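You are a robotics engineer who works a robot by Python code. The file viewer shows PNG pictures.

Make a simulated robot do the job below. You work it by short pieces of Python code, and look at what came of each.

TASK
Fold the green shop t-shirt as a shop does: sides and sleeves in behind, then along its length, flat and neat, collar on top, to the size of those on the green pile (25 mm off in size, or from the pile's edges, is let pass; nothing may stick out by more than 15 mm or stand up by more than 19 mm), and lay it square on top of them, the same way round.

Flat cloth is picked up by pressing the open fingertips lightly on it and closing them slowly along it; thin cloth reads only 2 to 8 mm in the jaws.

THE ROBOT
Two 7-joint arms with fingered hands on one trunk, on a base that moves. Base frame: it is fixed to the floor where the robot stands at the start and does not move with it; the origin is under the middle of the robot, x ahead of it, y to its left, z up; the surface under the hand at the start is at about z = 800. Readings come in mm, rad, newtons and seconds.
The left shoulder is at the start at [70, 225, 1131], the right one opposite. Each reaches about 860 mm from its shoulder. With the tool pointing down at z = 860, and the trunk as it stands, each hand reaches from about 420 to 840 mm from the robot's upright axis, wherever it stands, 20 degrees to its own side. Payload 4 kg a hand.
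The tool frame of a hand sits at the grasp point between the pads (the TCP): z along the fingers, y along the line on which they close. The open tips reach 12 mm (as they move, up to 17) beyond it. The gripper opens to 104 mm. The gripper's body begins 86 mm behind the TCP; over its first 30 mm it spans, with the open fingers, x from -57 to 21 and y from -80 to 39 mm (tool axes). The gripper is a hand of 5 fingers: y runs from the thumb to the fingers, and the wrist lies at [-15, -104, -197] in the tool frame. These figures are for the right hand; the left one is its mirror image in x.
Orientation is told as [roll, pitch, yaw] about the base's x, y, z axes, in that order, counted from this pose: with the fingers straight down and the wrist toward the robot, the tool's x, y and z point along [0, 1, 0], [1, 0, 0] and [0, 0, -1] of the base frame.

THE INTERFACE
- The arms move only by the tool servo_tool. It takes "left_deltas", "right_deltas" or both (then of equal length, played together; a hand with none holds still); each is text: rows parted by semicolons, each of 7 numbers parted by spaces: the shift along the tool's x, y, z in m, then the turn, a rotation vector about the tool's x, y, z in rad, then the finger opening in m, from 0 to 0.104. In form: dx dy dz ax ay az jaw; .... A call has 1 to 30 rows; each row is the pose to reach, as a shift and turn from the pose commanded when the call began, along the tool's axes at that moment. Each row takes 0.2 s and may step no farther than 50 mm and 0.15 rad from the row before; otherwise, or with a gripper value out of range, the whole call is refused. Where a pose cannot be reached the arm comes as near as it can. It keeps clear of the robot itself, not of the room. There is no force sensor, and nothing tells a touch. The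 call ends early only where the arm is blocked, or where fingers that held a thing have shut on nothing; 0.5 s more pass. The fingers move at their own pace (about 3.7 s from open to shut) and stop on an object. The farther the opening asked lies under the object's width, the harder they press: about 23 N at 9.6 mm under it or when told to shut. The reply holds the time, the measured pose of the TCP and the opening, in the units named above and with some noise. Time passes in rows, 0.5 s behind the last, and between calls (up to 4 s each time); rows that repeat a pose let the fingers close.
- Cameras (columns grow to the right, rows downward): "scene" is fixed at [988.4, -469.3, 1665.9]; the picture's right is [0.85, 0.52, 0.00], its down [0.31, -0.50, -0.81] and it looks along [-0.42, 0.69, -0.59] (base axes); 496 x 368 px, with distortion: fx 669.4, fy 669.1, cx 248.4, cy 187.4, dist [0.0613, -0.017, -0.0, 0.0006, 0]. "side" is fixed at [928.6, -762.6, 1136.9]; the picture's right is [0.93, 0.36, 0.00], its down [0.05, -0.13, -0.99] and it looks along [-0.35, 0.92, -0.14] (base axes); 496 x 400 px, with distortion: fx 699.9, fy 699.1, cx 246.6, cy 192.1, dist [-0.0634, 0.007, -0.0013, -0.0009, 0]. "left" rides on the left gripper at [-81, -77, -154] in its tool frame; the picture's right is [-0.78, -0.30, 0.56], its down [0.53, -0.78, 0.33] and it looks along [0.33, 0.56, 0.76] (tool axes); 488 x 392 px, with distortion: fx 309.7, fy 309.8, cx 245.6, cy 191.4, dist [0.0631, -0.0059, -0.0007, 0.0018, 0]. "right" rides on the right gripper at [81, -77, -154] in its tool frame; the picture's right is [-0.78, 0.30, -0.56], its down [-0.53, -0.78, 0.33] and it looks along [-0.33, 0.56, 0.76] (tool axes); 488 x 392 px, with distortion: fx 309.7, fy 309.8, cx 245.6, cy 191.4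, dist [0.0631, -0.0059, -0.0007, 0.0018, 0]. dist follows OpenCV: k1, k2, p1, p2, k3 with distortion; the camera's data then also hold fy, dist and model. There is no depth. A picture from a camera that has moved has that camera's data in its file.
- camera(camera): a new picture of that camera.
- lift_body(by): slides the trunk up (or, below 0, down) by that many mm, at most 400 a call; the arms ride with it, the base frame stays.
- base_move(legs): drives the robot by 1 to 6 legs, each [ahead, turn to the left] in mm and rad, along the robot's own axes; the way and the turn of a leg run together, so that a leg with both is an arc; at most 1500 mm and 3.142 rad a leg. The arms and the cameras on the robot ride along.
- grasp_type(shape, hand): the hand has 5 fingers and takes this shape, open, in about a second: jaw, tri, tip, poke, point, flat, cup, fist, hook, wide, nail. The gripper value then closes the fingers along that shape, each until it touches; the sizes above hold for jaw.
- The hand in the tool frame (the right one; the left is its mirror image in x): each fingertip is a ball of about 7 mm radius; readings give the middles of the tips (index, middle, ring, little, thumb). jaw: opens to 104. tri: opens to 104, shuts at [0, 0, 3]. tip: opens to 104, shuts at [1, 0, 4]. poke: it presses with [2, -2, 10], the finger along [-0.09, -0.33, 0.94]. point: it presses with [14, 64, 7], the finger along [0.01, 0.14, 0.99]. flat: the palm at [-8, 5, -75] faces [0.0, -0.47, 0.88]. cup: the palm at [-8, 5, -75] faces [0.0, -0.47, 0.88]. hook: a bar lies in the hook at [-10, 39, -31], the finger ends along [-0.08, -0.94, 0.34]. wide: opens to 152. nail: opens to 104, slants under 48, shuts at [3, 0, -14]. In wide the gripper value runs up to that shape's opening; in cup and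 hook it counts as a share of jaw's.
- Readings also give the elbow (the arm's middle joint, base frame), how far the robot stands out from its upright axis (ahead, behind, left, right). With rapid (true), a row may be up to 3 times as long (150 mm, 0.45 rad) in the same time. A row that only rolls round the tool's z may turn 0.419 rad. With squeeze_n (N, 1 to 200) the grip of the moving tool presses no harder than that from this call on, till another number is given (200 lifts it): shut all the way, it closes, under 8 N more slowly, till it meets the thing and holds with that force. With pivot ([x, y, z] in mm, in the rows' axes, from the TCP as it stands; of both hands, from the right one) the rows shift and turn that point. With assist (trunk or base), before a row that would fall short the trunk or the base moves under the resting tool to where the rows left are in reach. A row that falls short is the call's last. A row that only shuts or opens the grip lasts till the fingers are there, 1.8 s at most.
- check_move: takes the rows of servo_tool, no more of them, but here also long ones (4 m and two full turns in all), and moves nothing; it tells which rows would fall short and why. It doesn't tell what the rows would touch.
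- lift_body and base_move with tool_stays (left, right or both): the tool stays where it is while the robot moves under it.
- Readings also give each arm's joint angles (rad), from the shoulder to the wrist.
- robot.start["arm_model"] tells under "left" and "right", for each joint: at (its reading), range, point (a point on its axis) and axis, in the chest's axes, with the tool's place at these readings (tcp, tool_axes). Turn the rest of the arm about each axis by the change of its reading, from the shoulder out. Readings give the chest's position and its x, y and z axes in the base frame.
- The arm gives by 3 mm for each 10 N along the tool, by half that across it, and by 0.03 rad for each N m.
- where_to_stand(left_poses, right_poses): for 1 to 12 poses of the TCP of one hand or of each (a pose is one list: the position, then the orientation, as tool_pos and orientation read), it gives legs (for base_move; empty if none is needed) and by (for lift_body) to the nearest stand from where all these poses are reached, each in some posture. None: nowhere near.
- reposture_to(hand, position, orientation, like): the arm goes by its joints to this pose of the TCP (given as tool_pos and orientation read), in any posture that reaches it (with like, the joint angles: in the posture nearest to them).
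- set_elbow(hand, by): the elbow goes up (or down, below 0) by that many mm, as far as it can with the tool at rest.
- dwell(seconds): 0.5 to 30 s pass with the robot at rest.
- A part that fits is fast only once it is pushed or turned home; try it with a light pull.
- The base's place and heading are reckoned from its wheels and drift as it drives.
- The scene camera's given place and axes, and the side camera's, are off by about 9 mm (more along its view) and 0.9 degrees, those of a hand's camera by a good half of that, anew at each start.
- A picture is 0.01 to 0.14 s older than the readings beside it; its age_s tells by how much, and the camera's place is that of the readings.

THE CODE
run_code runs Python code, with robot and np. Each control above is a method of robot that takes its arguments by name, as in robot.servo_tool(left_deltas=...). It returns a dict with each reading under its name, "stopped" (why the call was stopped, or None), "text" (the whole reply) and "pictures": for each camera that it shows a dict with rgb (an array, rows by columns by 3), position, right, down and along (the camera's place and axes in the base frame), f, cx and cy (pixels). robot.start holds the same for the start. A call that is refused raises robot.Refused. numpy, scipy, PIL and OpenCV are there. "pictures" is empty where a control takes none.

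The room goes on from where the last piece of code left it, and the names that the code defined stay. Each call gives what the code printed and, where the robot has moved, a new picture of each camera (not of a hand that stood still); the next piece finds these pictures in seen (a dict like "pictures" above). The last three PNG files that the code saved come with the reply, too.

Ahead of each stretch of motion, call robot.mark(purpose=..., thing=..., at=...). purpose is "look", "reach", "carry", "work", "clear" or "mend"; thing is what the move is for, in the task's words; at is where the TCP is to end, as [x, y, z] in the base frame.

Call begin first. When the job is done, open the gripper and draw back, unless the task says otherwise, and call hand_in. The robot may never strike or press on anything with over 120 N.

Request:
begin()

```text
The code runs in /workdir/runs/start0.
t: 0.0
left_tool_pos: [390.9, 447.0, 1100.6]
left_orientation: [0.0, 0.0, -0.002]
left_finger_gap: 103.6
left_shape: jaw
left_fingertips: [[-6.0, 57.9, 3.0], [11.0, 58.6, 3.5], [28.1, 59.6, -0.2], [42.9, 56.4, -19.6], [-0.2, -60.1, 1.4]]
left_joint angles: [-0.143, 1.396, 0.888, 2.07, 1.506, -1.71, 0.363]
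left_elbow: [76.0, 553.0, 1088.0]
right_tool_pos: [610.6, 10.4, 1027.6]
right_orientation: [0.0, 0.0, 0.0]
right_finger_gap: 103.6
right_shape: jaw
right_fingertips: [[6.0, 57.8, 3.1], [-11.5, 58.2, 4.3], [-28.4, 59.3, -0.1], [-42.9, 56.0, -19.3], [0.2, -58.6, 2.6]]
right_joint angles: [1.67, 0.251, -1.419, 1.492, -2.096, 1.534, -1.932]
right_elbow: [393.0, -288.0, 1167.0]
trunk travel left (down, up): [-626.0, 314.0]
robot x, y, heading: [-1.3, -1.9, -0.0]
stands out: [690.0, 270.0, 620.0, 360.0]
chest position: [0.2, 0.2, 1131.1]
chest axes: [[1.0, 0.0, -0.0002], [0.0, 1.0, -0.0002], [0.0002, 0.0002, 1.0]]
at 0 s; pictures: scene, right, left, side
```

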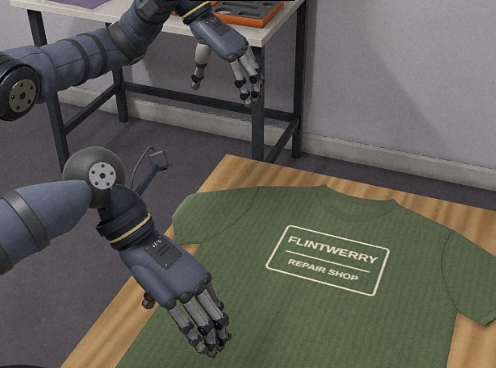

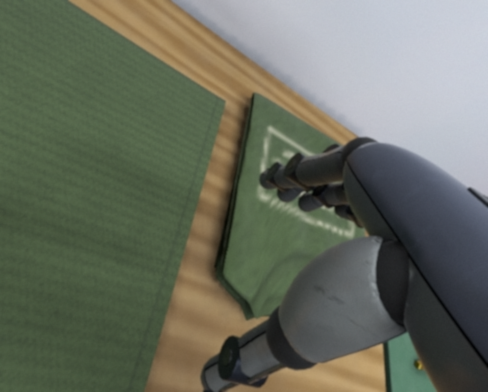

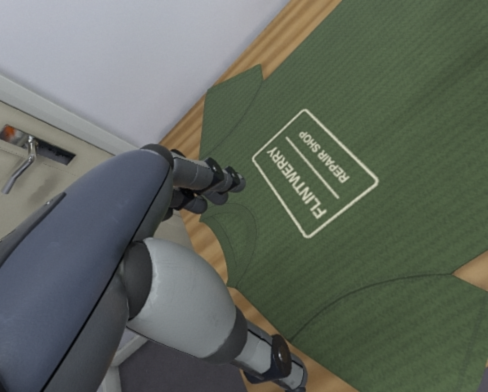

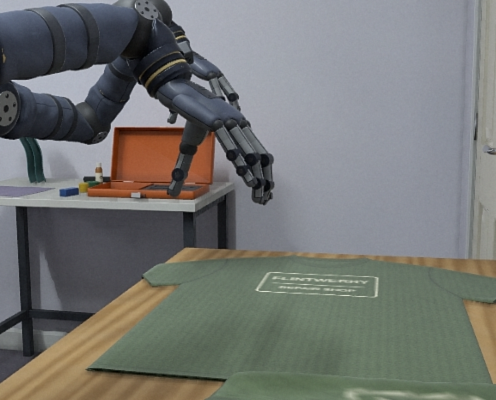

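```python
import numpy as np, cv2, json
from PIL import Image
S=robot.start
print(S.keys())
for k,v in S['pictures'].items():
    print(k,{a:(b if a!='rgb' else b.shape) for a,b in v.items()})
print(S['arm_model'])
for k in ['scene','right','left','side']:
    im=S['pictures'][k]['rgb']
    Image.fromarray(im).resize((im.shape[1]*3,im.shape[0]*3),Image.LANCZOS).save(f'big_{k}.png')
import os; print(os.getcwd(), os.listdir('.'))
```

```text
dict_keys(['stopped', 'text', 't', 'left_tool_pos', 'left_orientation', 'left_finger_gap', 'left_shape', 'left_fingertips', 'left_joint angles', 'left_elbow', 'right_tool_pos', 'right_orientation', 'right_finger_gap', 'right_shape', 'right_fingertips', 'right_joint angles', 'right_elbow', 'trunk travel left (down, up)', 'robot x, y, heading', 'stands out', 'chest position', 'chest axes', 'pictures', 'arm_model'])
scene {'position': array([ 988.4, -469.3, 1665.9]), 'right': array([0.8543, 0.5198, 0.    ]), 'down': array([ 0.306 , -0.5029, -0.8084]), 'along': array([-0.4202,  0.6906, -0.5886]), 'f': 669.4, 'cx': 248.4, 'cy': 187.4, 'fy': 669.1, 'dist': array([ 0.0613, -0.017 , -0.    ,  0.0006,  0.    ]), 'model': 'radial', 'age_s': 0.09, 'rgb': (368, 496, 3)}
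right {'position': array([ 533.6,   92.1, 1181.9]), 'right': array([ 0.2957, -0.7763,  0.5567]), 'down': array([-0.7769, -0.5346, -0.3329]), 'along': array([ 0.556 , -0.334 , -0.7611]), 'f': 309.7, 'cx': 245.6, 'cy': 191.4, 'fy': 309.8, 'dist': array([ 0.0631, -0.0059, -0.0007,  0.0018,  0.    ]), 'model': 'radial', 'age_s': 0.028, 'rgb': (392, 488, 3)}
left {'position': array([ 313.7,  365.8, 1254.3]), 'right': array([-0.2963, -0.7756, -0.5574]), 'down': array([-0.7759,  0.5357, -0.3329]), 'along': array([ 0.5569,  0.3339, -0.7606]), 'f': 309.7, 'cx': 245.6, 'cy': 191.4, 'fy': 309.8, 'dist': array([ 0.0631, -0.0059, -0.0007,  0.0018,  0.    ]), 'model': 'radial', 'age_s': 0.026, 'rgb': (392, 488, 3)}
side {'position': array([ 928.6, -762.6, 1136.9]), 'right': array([0.9338, 0.3577, 0.    ]), 'down': array([ 0.0492, -0.1285, -0.9905]), 'along': array([-0.3543,  0.9249, -0.1376]), 'f': 699.9, 'cx': 246.6, 'cy': 192.1, 'fy': 699.1, 'dist': array([-0.0634,  0.007 , -0.0013, -0.0009,  0.    ]), 'model': 'radial', 'age_s': 0.038, 'rgb': (400, 496, 3)}
{'left': {'at': [-0.14382, 1.39609, 0.88925, 2.06979, 1.50692, -1.70955, 0.36338], 'range': [[-1.15192, 2.96706], [-0.40143, 2.56563], [-2.56563, 2.56563], [0.03491, 2.51327], [-2.86234, 2.86234], [-2.00713, 2.00713], [-3.00197, 3.00197]], 'point': [[69.8, 154.8, 0.1], [69.8, 224.8, 0.1], [67.4, 322.3, -16.9], [76.3, 552.5, -43.2], [147.9, 536.1, 26.4], [286.1, 461.7, 167.1], [319.2, 461.6, 123.2]], 'axis': [[0.0, -1.0, -0.0002], [0.9897, 0.0, -0.1432], [0.0249, -0.9848, 0.1718], [0.6797, -0.1093, -0.7253], [-0.6556, 0.3528, -0.6676], [-0.2849, -0.9344, -0.214], [-0.6019, 0.0006, 0.7986]], 'slides': [False, False, False, False, False, False, False], 'tcp': [390.5, 446.6, -30.2], 'tool_axes': [[0.001, 1.0, 0.0001], [1.0, -0.001,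 0.0001], [0.0001, 0.0001, -1.0]]}, 'right': {'at': [1.67115, 0.25168, -1.41843, 1.49156, -2.09562, 1.53345, -1.9326], 'range': [[-1.15192, 2.96706], [-0.40143, 2.56563], [-2.56563, 2.56563], [0.03491, 2.51327], [-2.86234, 2.86234], [-2.00713, 2.00713], [-3.00197, 3.00197]], 'point': [[69.8, -155.2, 0.0], [69.8, -225.2, 0.0], [165.2, -249.9, 9.6], [392.4, -288.2, 35.6], [441.5, -202.0, 55.4], [505.9, -5.0, 94.0], [539.0, -5.0, 50.1]], 'axis': [[0.0, -1.0, -0.0002], [0.1003, 0.0002, -0.995], [0.9636, -0.249, 0.0971], [-0.1368, -0.1472, 0.9796], [0.3052, 0.9345, 0.183], [-0.7471, 0.3541, -0.5626], [0.6015, -0.0001, -0.7989]], 'slides': [False, False, False, False, False, False, False], 'tcp': [610.2, 10.0, -103.3], 'tool_axes': [[0.0002, 1.0, 0.0], [1.0, -0.0002, -0.0004], [-0.0004, 0.0, -1.0]]}}
/workdir/runs/start0 ['big_scene.png', 'now.json', '.link', '.new', 'big_side.png', '.mark', '.shown', 'big_right.png', 'printed.txt', 'big_left.png', 'pics']
at 0 s; pictures: big_right.png, big_left.png, big_side.png
```

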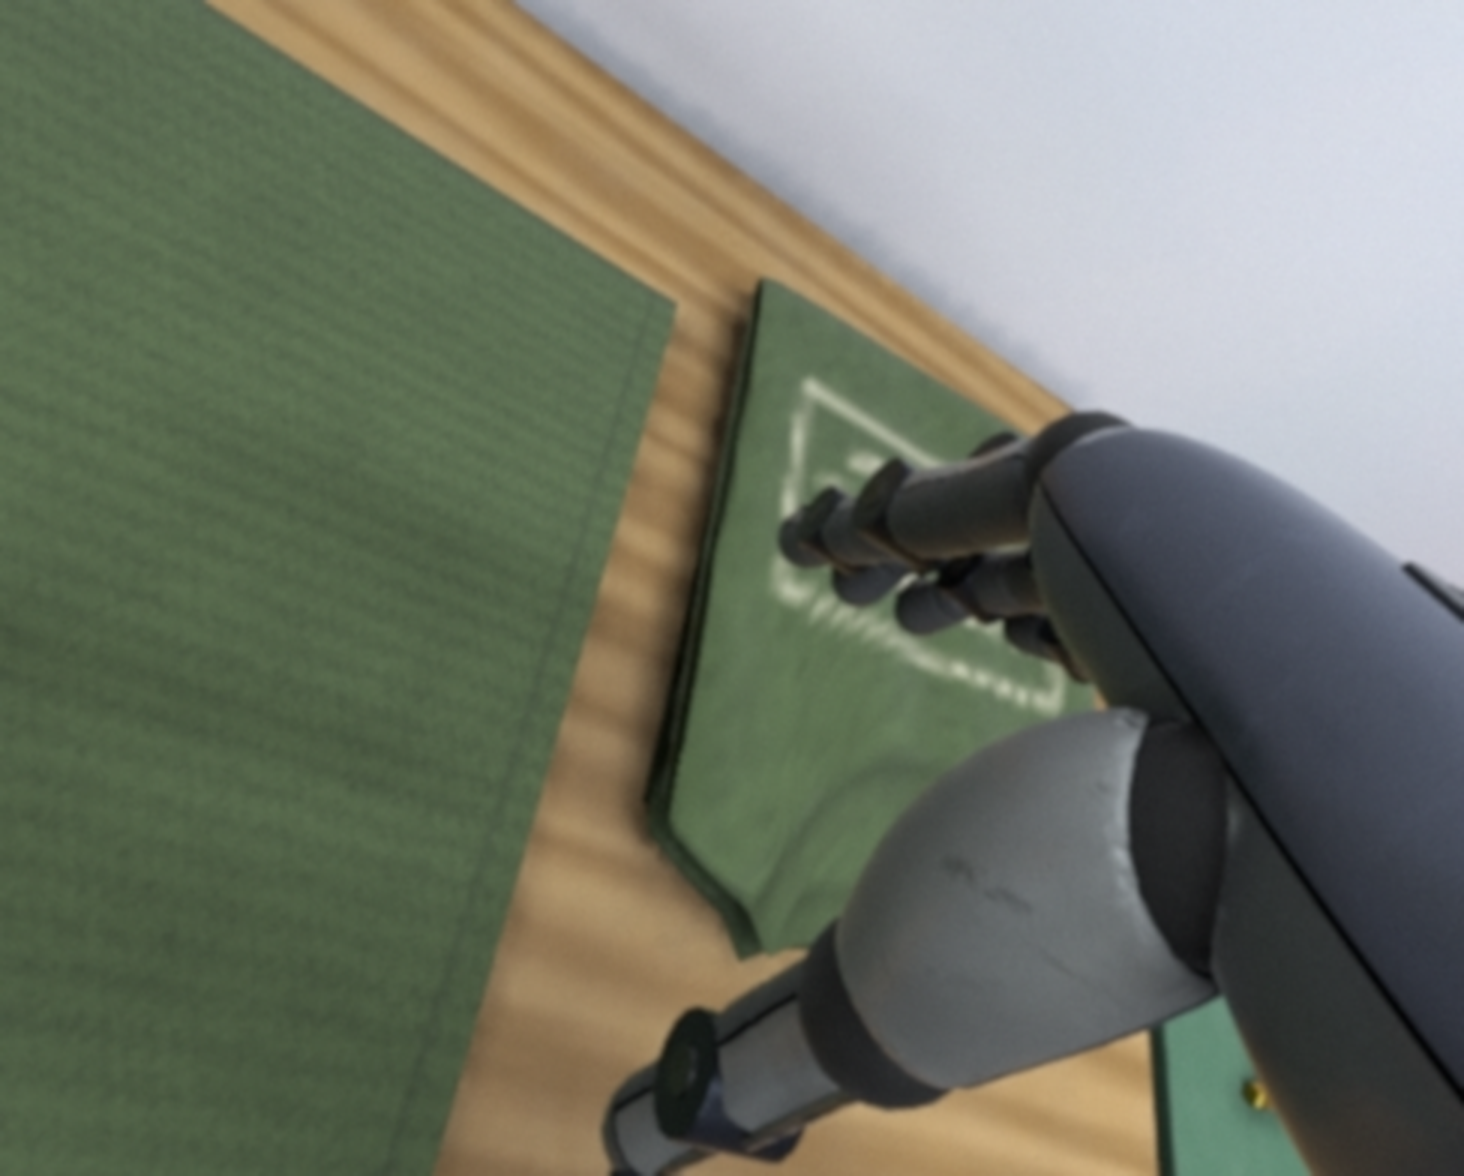

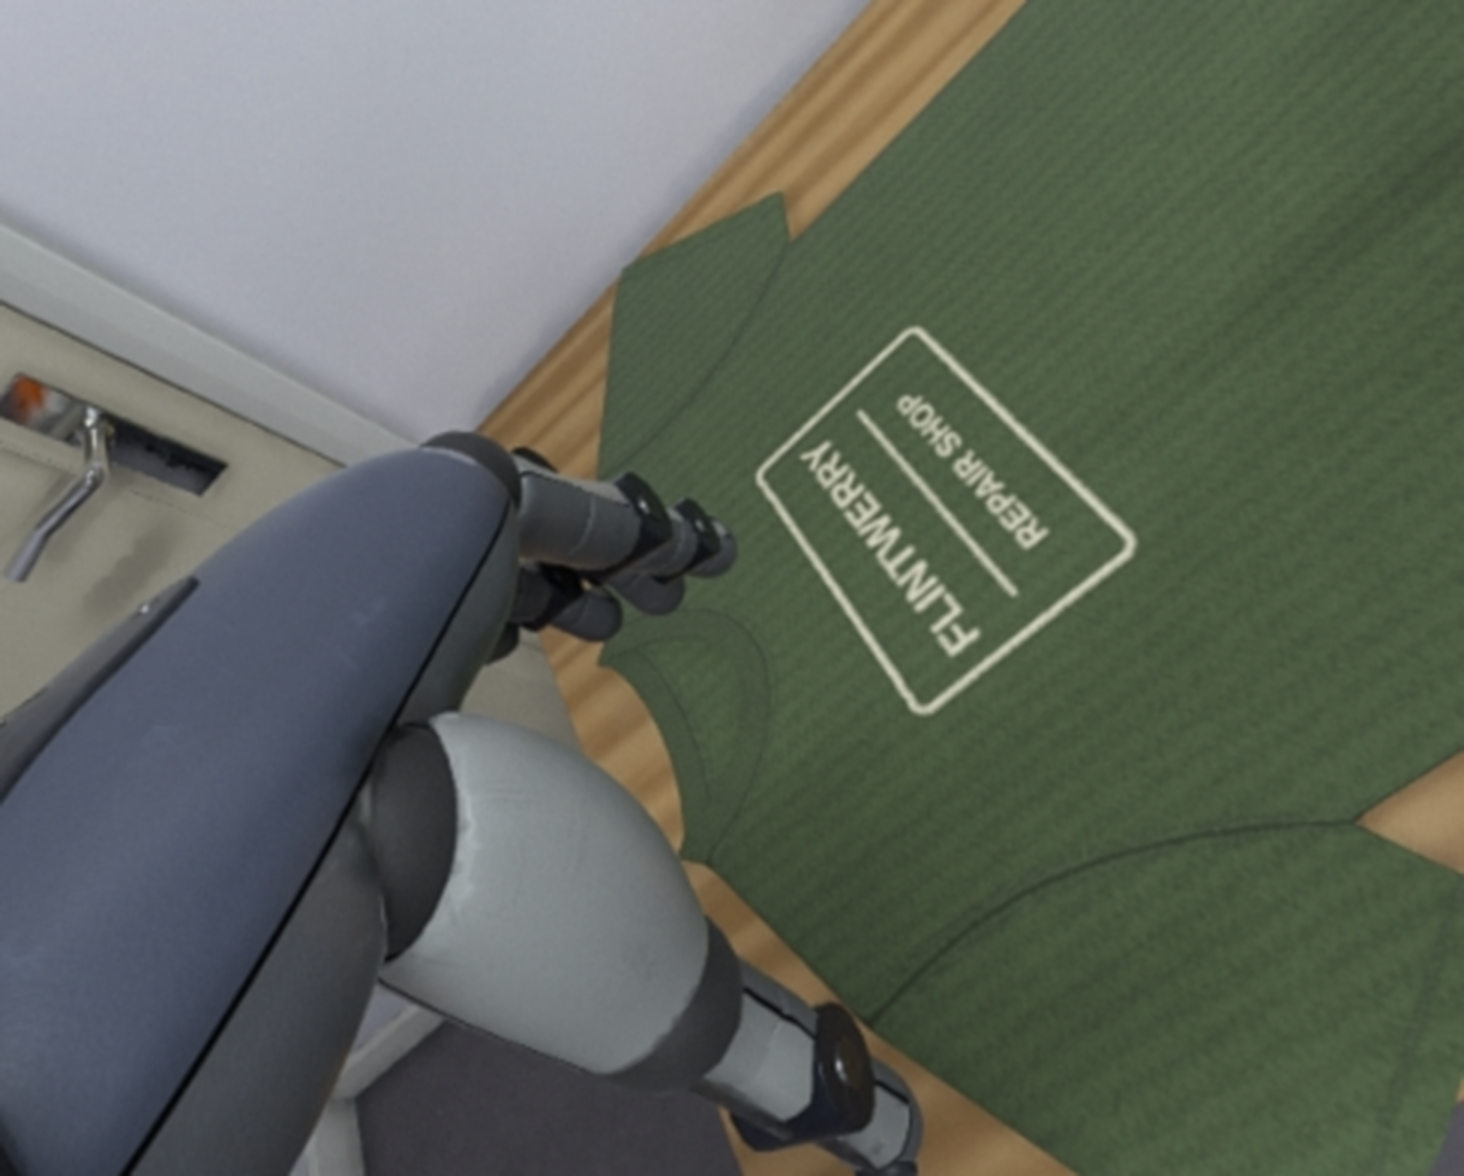

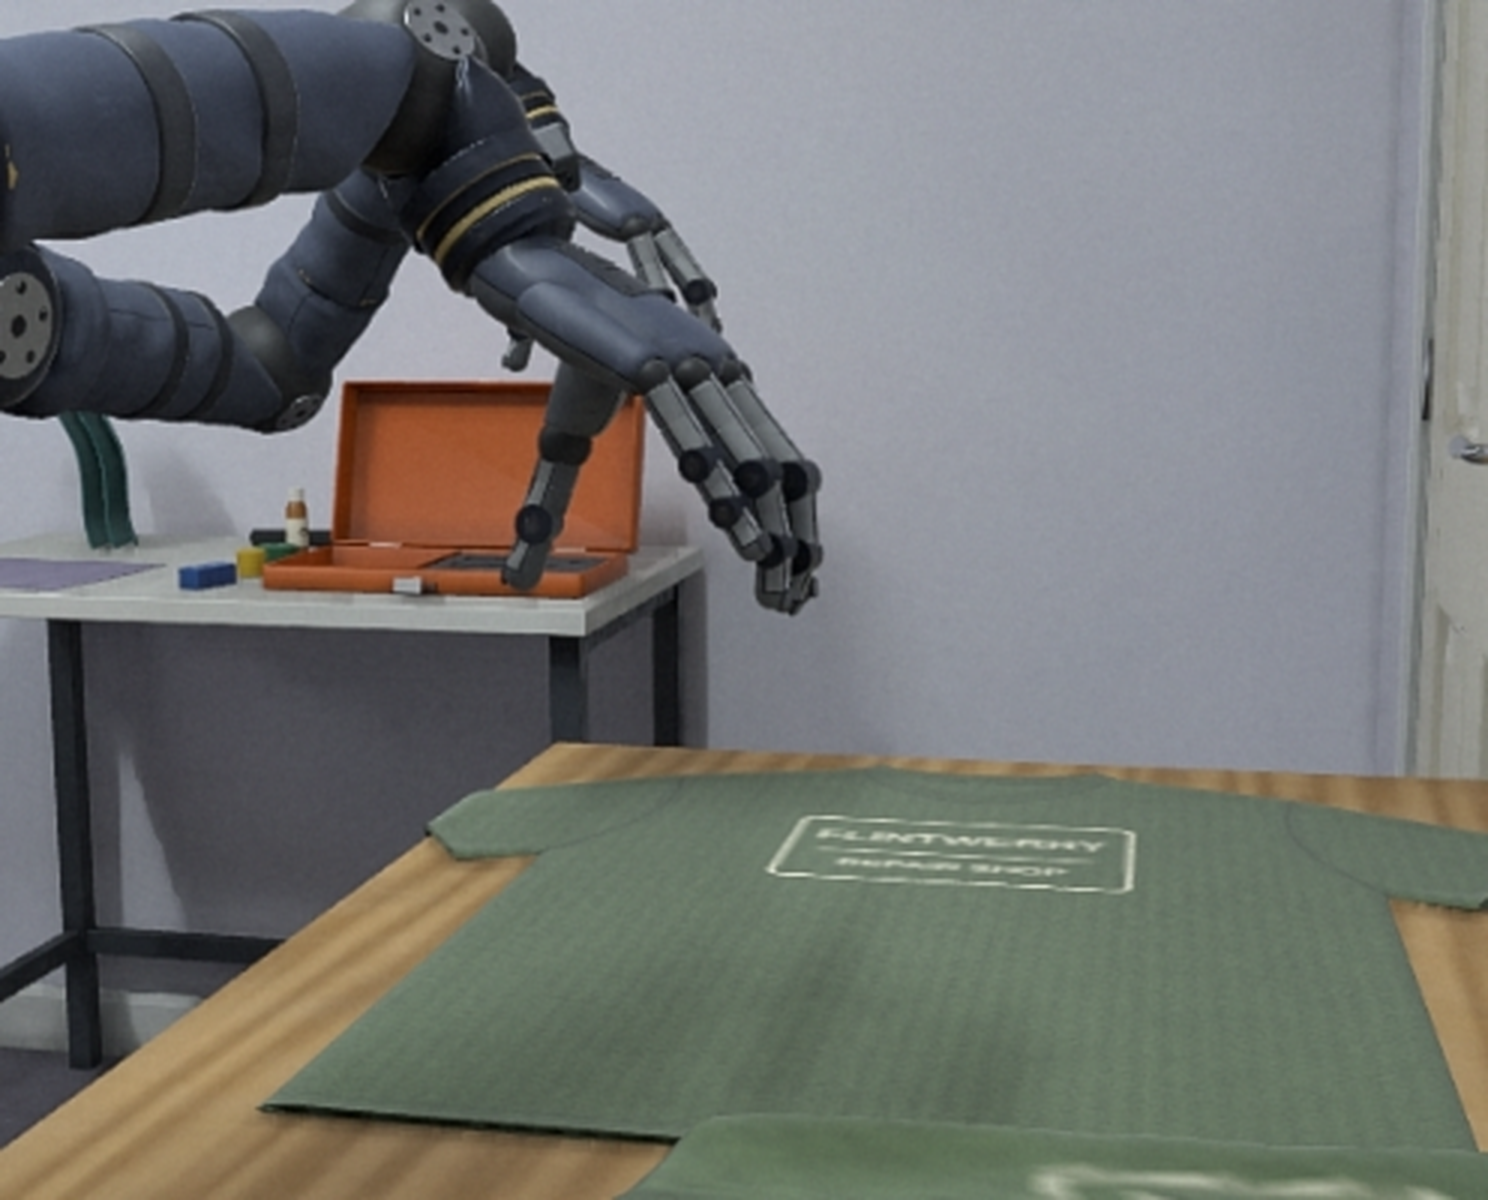

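```python
from PIL import ImageDraw
from scipy.spatial.transform import Rotation as Rot
def camK(c): return np.array([[c['f'],0,c['cx']],[0,c.get('fy',c['f']),c['cy']],[0,0,1.]])
def camR(c):
    R=np.array([c['right'],c['down'],c['along']],float)
    u,s,vt=np.linalg.svd(R); return u@vt
def proj(c,P):
    P=np.asarray(P,float); sh=P.shape[:-1]
    Q=(P.reshape(-1,3)-np.asarray(c['position']))@camR(c).T
    z=Q[:,2]; x=Q[:,0]/z; y=Q[:,1]/z
    k1,k2,p1,p2,k3=c['dist']; r2=x*x+y*y
    f=1+k1*r2+k2*r2*r2+k3*r2**3
    xd=x*f+2*p1*x*y+p2*(r2+2*x*x); yd=y*f+p1*(r2+2*y*y)+2*p2*x*y
    u=c['f']*xd+c['cx']; v=c['fy']*yd+c['cy']
    bad=(z<=1)|(r2>2.0); u[bad]=-1e4; v[bad]=-1e4
    return np.stack([u,v],-1).reshape(sh+(2,))
def ray(c,uv):
    p=cv2.undistortPoints(np.asarray(uv,float).reshape(-1,1,2),camK(c),np.asarray(c['dist'],float)).reshape(-1,2)
    d=np.c_[p,np.ones(len(p))]@camR(c)
    return d/np.linalg.norm(d,axis=1,keepdims=True)
def bp(c,uv,z=800.):
    d=ray(c,uv); o=np.asarray(c['position'],float)
    t=(z-o[2])/d[:,2]
    return o+d*t[:,None]
def tri(cs,uvs):
    A=np.zeros((3,3)); b=np.zeros(3)
    for c,uv in zip(cs,uvs):
        d=ray(c,uv)[0]; M=np.eye(3)-np.outer(d,d); A+=M; b+=M@np.asarray(c['position'])
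    P=np.linalg.solve(A,b)
    return P,[np.round(proj(c,P)-np.asarray(uv),1) for c,uv in zip(cs,uvs)]
def ortho(c,z=800.,xr=(300,1250),yr=(-600,750),s=1.0,grid=50,name=None):
    # up = +x, left = +y
    xs=np.arange(xr[1],xr[0],-1/s); ys=np.arange(yr[1],yr[0],-1/s)
    X,Y=np.meshgrid(xs,ys,indexing='ij')
    uv=proj(c,np.stack([X,Y,np.full_like(X,z)],-1)).astype(np.float32)
    im=cv2.remap(c['rgb'],uv[...,0],uv[...,1],cv2.INTER_CUBIC)
    I=Image.fromarray(im)
    if grid:
        d=ImageDraw.Draw(I,'RGBA')
        for x in range(int(np.ceil(xr[0]/grid))*grid,int(xr[1])+1,grid):
            r=(xr[1]-x)*s; d.line([(0,r),(I.width,r)],fill=(255,255,255,90 if x%(2*grid)==0 else 40)); d.text((2,r-11),str(x),fill=(255,255,0,255))
        for y in range(int(np.ceil(yr[0]/grid))*grid,int(yr[1])+1,grid):
            q=(yr[1]-y)*s; d.line([(q,0),(q,I.height)],fill=(255,255,255,90 if y%(2*grid)==0 else 40)); d.text((q+2,2),str(y),fill=(255,255,0,255))
    if name: I.save(name)
    return I
P0=S['pictures']
for k in ['scene','right','left']: ortho(P0[k],name=f'o_{k}.png')
```

```text
at 0 s; pictures: o_scene.png, o_right.png, o_left.png
```

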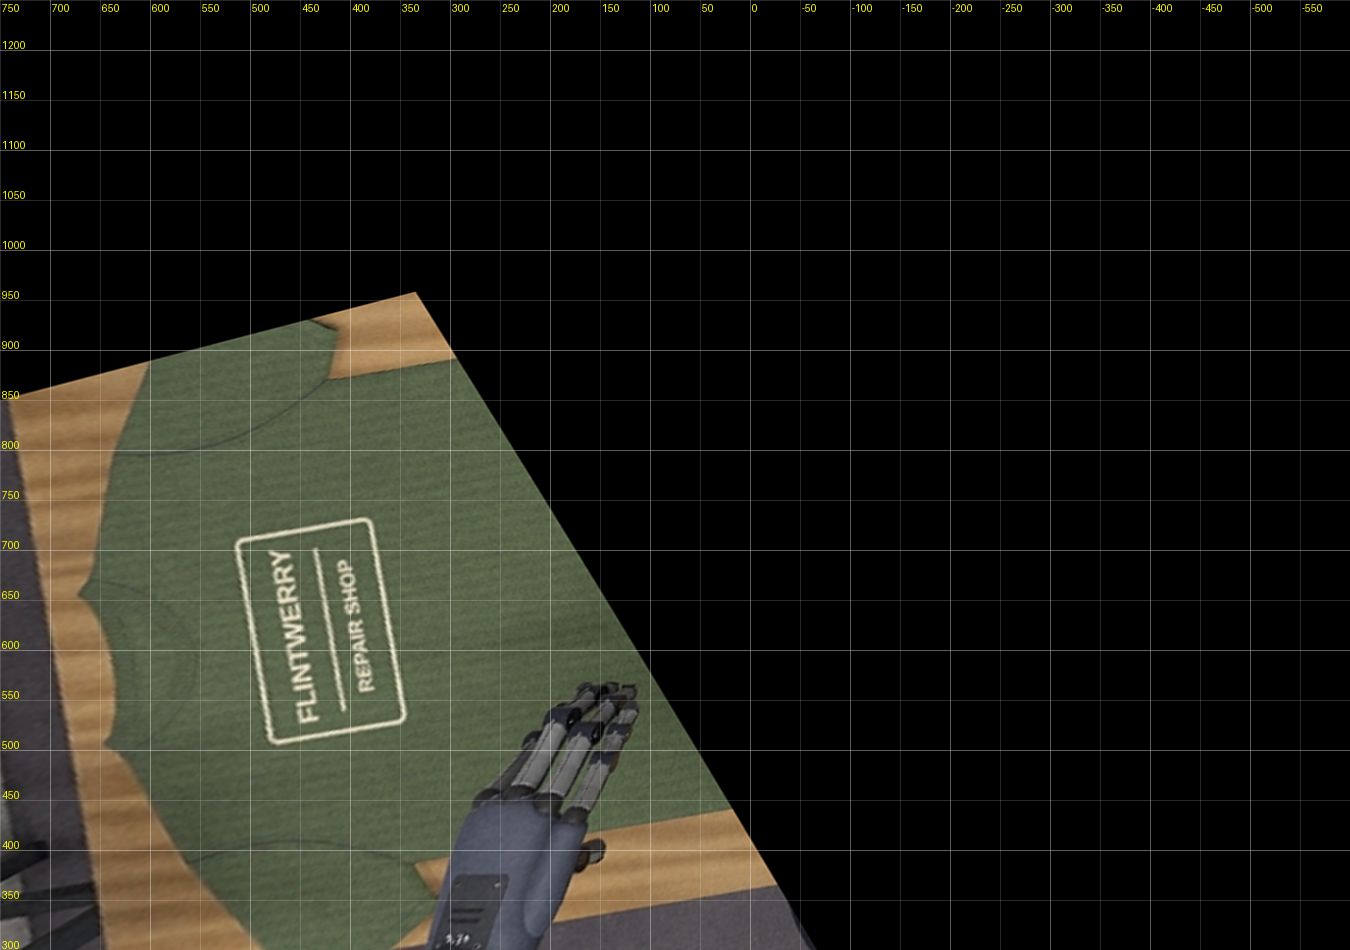

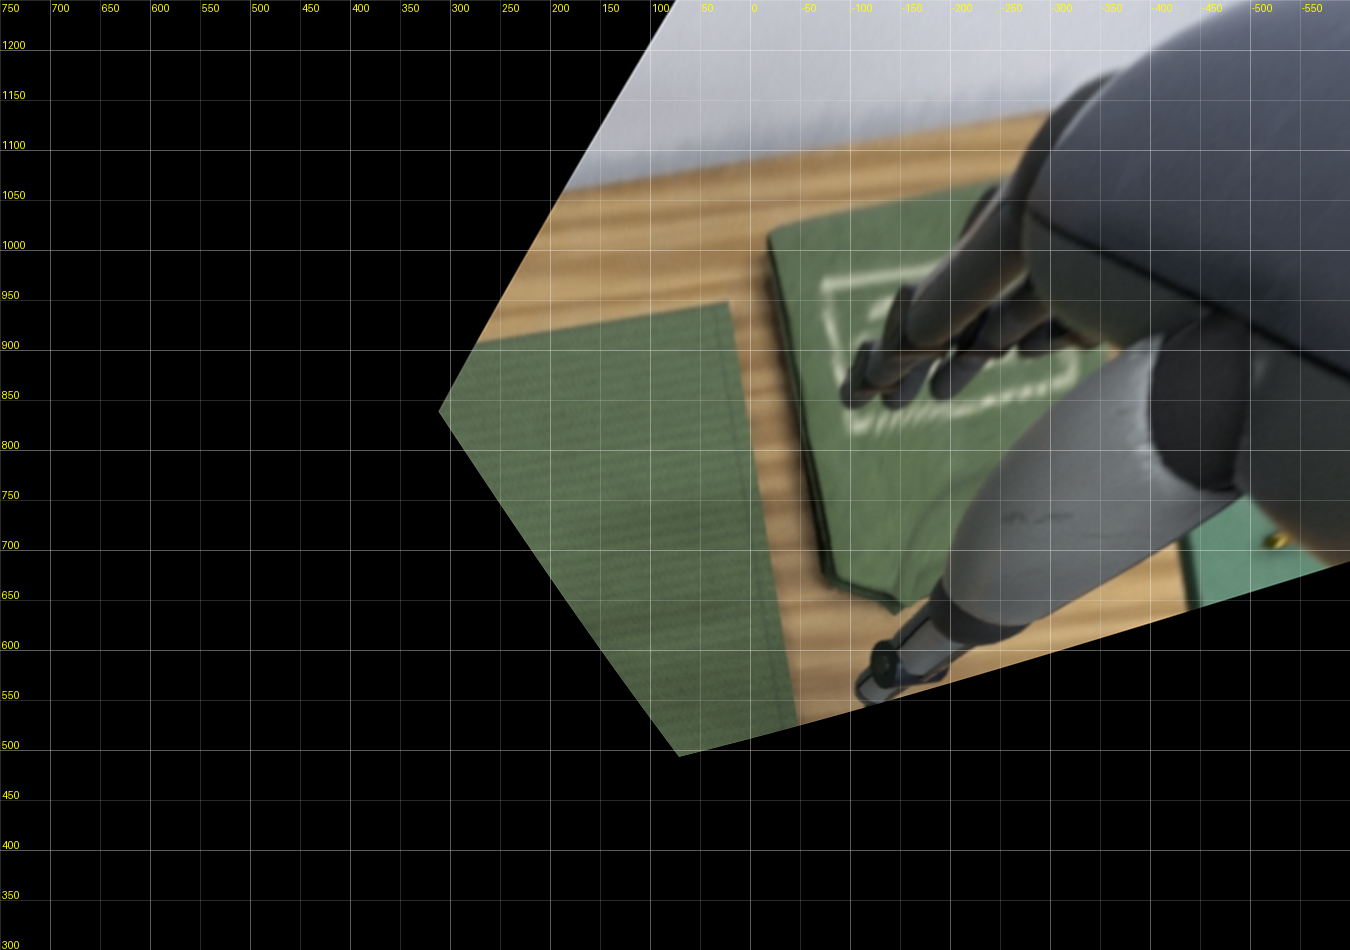

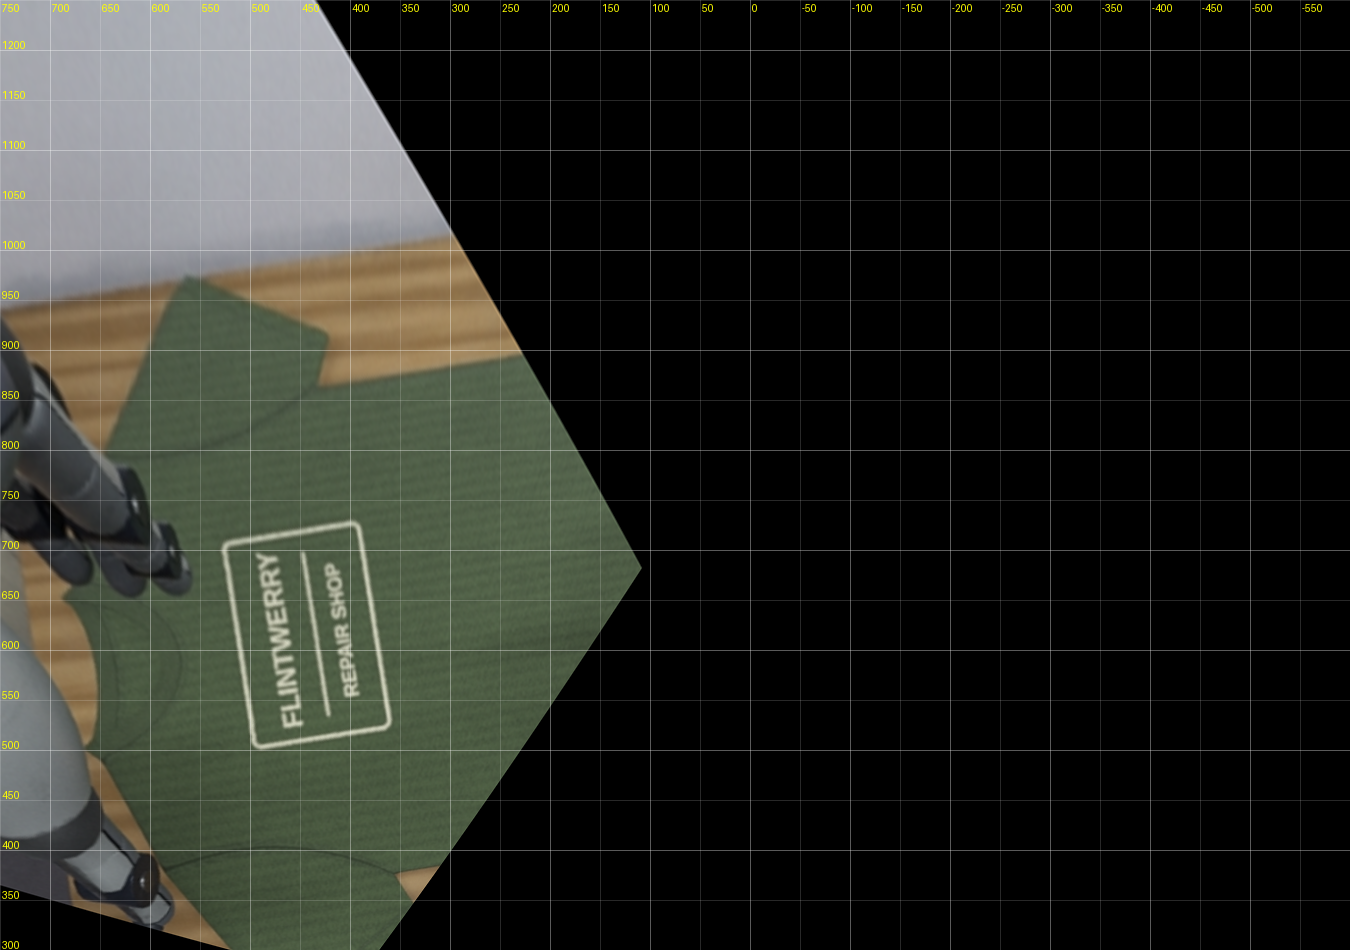

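```python
import time, shutil, os
print(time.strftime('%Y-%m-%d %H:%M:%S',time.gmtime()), os.cpu_count(), shutil.which('gcc'), shutil.which('cc'))
def shot(name,n=1):
    ims=[];
    for i in range(n):
        r=robot.camera(camera=name); c=r['pictures'][name]; ims.append(c['rgb'].astype(np.float32))
    c=dict(c); c['rgb']=np.clip(np.mean(ims,0)+.5,0,255).astype(np.uint8); c['r']={k:v for k,v in r.items() if k not in('pictures','text')}
    return c
t0=time.time()
A0={k:shot(k,4) for k in ['scene','side','left','right']}
print(time.time()-t0, A0['right']['r']['t'])
def crop(c,box,s=6,name=None,pts=None,gain=1.0):
    x0,y0,x1,y1=box
    im=np.clip(c['rgb'][y0:y1,x0:x1].astype(float)*gain,0,255).astype(np.uint8)
    I=Image.fromarray(im).resize(((x1-x0)*s,(y1-y0)*s),Image.BICUBIC)
    d=ImageDraw.Draw(I,'RGBA')
    st=10 if s>=6 else 20
    for x in range((x0+st-1)//st*st,x1,st): d.line([((x-x0+.5)*s,0),((x-x0+.5)*s,8)],fill='yellow'); d.text(((x-x0+.5)*s+2,8),str(x),fill='yellow')
    for y in range((y0+st-1)//st*st,y1,st): d.line([(0,(y-y0+.5)*s),(8,(y-y0+.5)*s)],fill='yellow'); d.text((10,(y-y0+.5)*s-5),str(y),fill='yellow')
    if pts is not None:
        for p in np.asarray(pts).reshape(-1,2):
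            a,b=(p[0]-x0+.5)*s,(p[1]-y0+.5)*s; d.ellipse([a-3,b-3,a+3,b+3],outline='red')
    if name: I.save(name)
    return I
crop(A0['scene'],(0,0,496,368),3,'a.png',gain=1.2)
crop(A0['right'],(200,70,420,340),5,'b.png',gain=1.3)
crop(A0['side'],(70,230,300,400),6,'c.png',gain=1.2)
```

```text
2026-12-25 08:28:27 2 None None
Traceback (most recent call last):
  File "code3", line 12, in <module>
    print(time.time()-t0, A0['right']['r']['t'])
                          ~~~~~~~~~~~~~~~~^^^^^
KeyError: 't'
at 0 s; pictures: none, as the robot has not moved
```

```python
print(A0['right']['r'].keys())
def crop(c,box,s=6,name=None,pts=None,gain=1.0):
    x0,y0,x1,y1=box
    im=np.clip(c['rgb'][y0:y1,x0:x1].astype(float)*gain,0,255).astype(np.uint8)
    I=Image.fromarray(im).resize(((x1-x0)*s,(y1-y0)*s),Image.BICUBIC)
    d=ImageDraw.Draw(I,'RGBA')
    st=10 if s>=5 else 20
    for x in range((x0+st-1)//st*st,x1,st): d.line([((x-x0+.5)*s,0),((x-x0+.5)*s,8)],fill='yellow'); d.text(((x-x0+.5)*s+2,8),str(x),fill='yellow')
    for y in range((y0+st-1)//st*st,y1,st): d.line([(0,(y-y0+.5)*s),(8,(y-y0+.5)*s)],fill='yellow'); d.text((10,(y-y0+.5)*s-5),str(y),fill='yellow')
    if pts is not None:
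        for p in np.asarray(pts).reshape(-1,2):
            a,b=(p[0]-x0+.5)*s,(p[1]-y0+.5)*s; d.ellipse([a-3,b-3,a+3,b+3],outline='red')
    if name: I.save(name)
    return I
R0=np.array([[0,1,0],[1,0,0],[0,0,-1.]]).T
def ori2R(o): return Rot.from_euler('xyz',o).as_matrix()@R0
def R2ori(R): return Rot.from_matrix(R@R0.T).as_euler('xyz')
def tips(r,h): return np.asarray(r[h+'_tool_pos'])+np.asarray(r[h+'_fingertips'])@ori2R(r[h+'_orientation']).T
T=np.r_[tips(S,'left'),tips(S,'right')]
crop(A0['scene'],(0,0,496,368),3,'a.png',gain=1.2,pts=proj(A0['scene'],T))
crop(A0['right'],(190,70,420,392),4,'b.png',gain=1.3,pts=proj(A0['right'],T))
crop(A0['side'],(70,150,300,400),5,'c.png',gain=1.2,pts=proj(A0['side'],T))
```

```text
dict_keys(['stopped', 'taken'])
at 0 s; pictures: a.png, b.png, c.png
```

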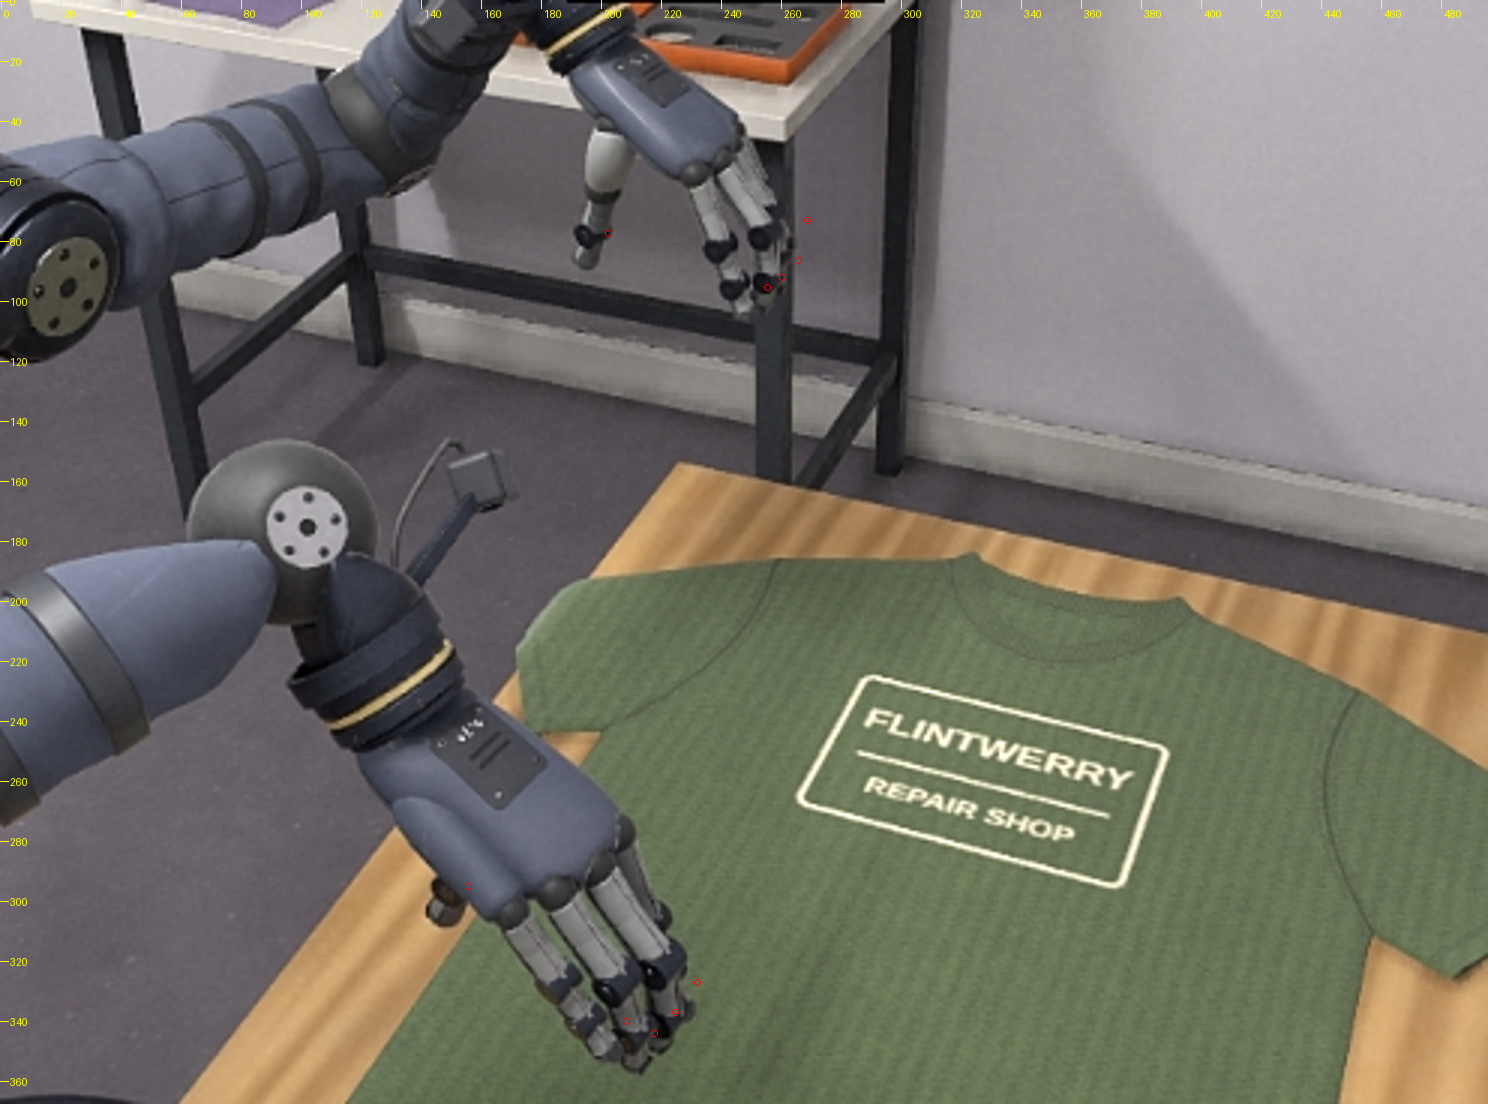

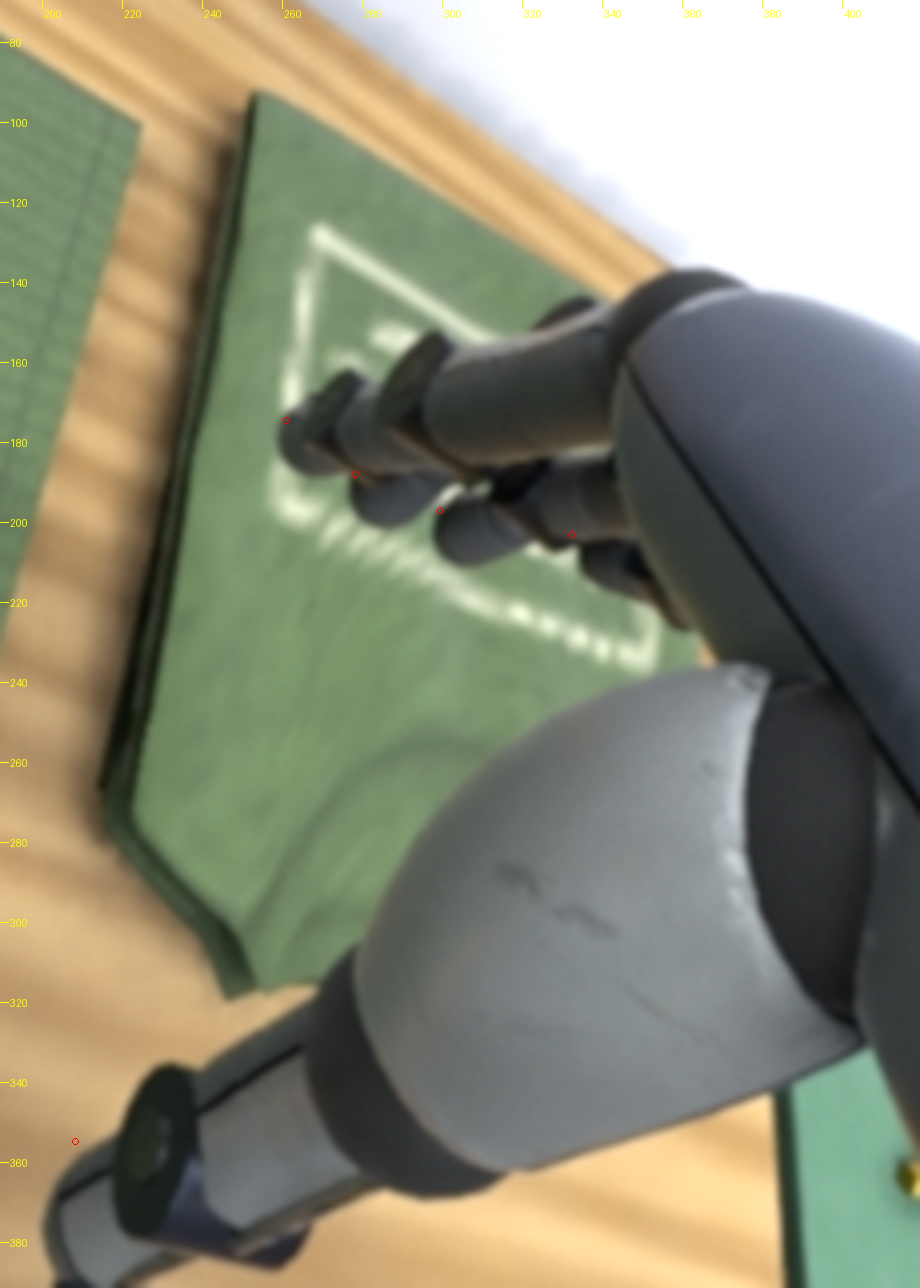

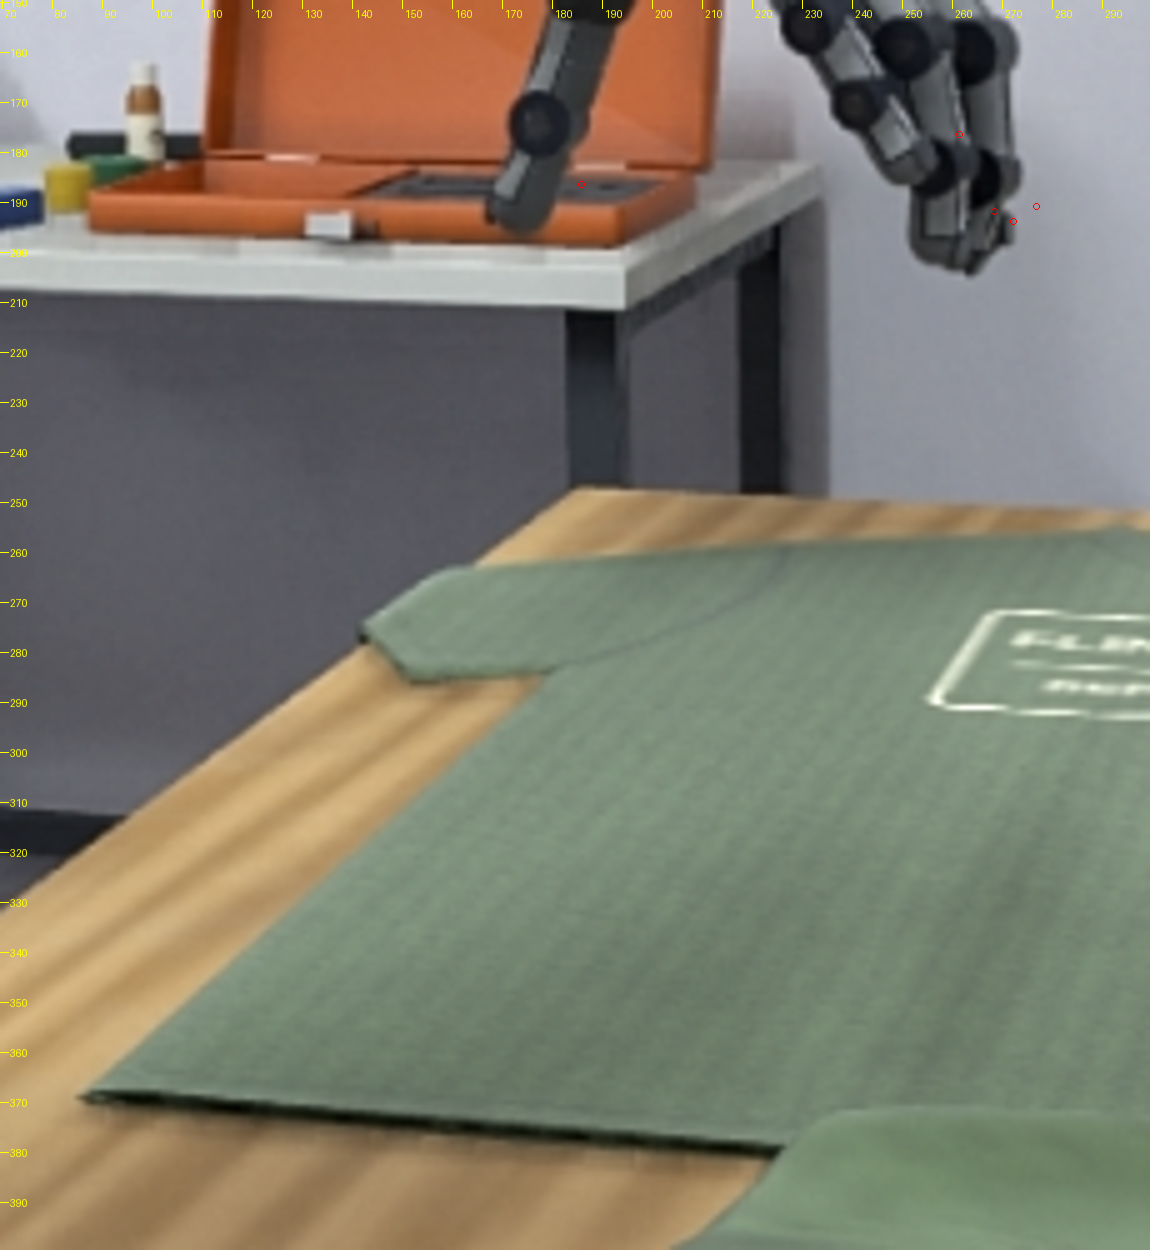

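```python
A0['side']=shot('side',10); A0['scene']=shot('scene',10)
def montage(ims,name,cols=2):
    w=max(i.width for i in ims); h=max(i.height for i in ims); rows=(len(ims)+cols-1)//cols
    M=Image.new('RGB',(w*cols+4*cols,h*rows+4*rows))
    for k,i in enumerate(ims): M.paste(i,((k%cols)*(w+4),(k//cols)*(h+4)))
    M.save(name); return M
montage([crop(A0['side'],(78,350,138,390),12,gain=1.4),crop(A0['side'],(436,275,496,315),12,gain=1.4),crop(A0['scene'],(436,295,496,335),12,gain=1.4),crop(A0['side'],(130,255,190,295),12,gain=1.4),crop(A0['scene'],(160,180,220,250),8,gain=1.4),crop(A0['side'],(280,245,390,275),6,gain=1.4)],'a.png')
crop(A0['scene'],(240,170,470,320),6,'b.png',gain=1.2)
crop(A0['left'],(180,50,400,300),5,'c.png',gain=1.2)
for z in [0,200,300,400,800,1000,1100]: print(z,bp(A0['scene'],[(20,365),(50,367)],z).round())
```

```text
0 [[-319.  327.    0.]
 [-234.  368.    0.]]
200 [[-162.  231.  200.]
 [ -87.  268.  200.]]
300 [[-83. 184. 300.]
 [-14. 217. 300.]]
400 [[ -5. 136. 400.]
 [ 59. 167. 400.]]
800 [[309. -55. 800.]
 [353. -34. 800.]]
1000 [[ 466. -151. 1000.]
 [ 500. -135. 1000.]]
1100 [[ 544. -199. 1100.]
 [ 573. -185. 1100.]]
at 0 s; pictures: a.png, b.png, c.png
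```

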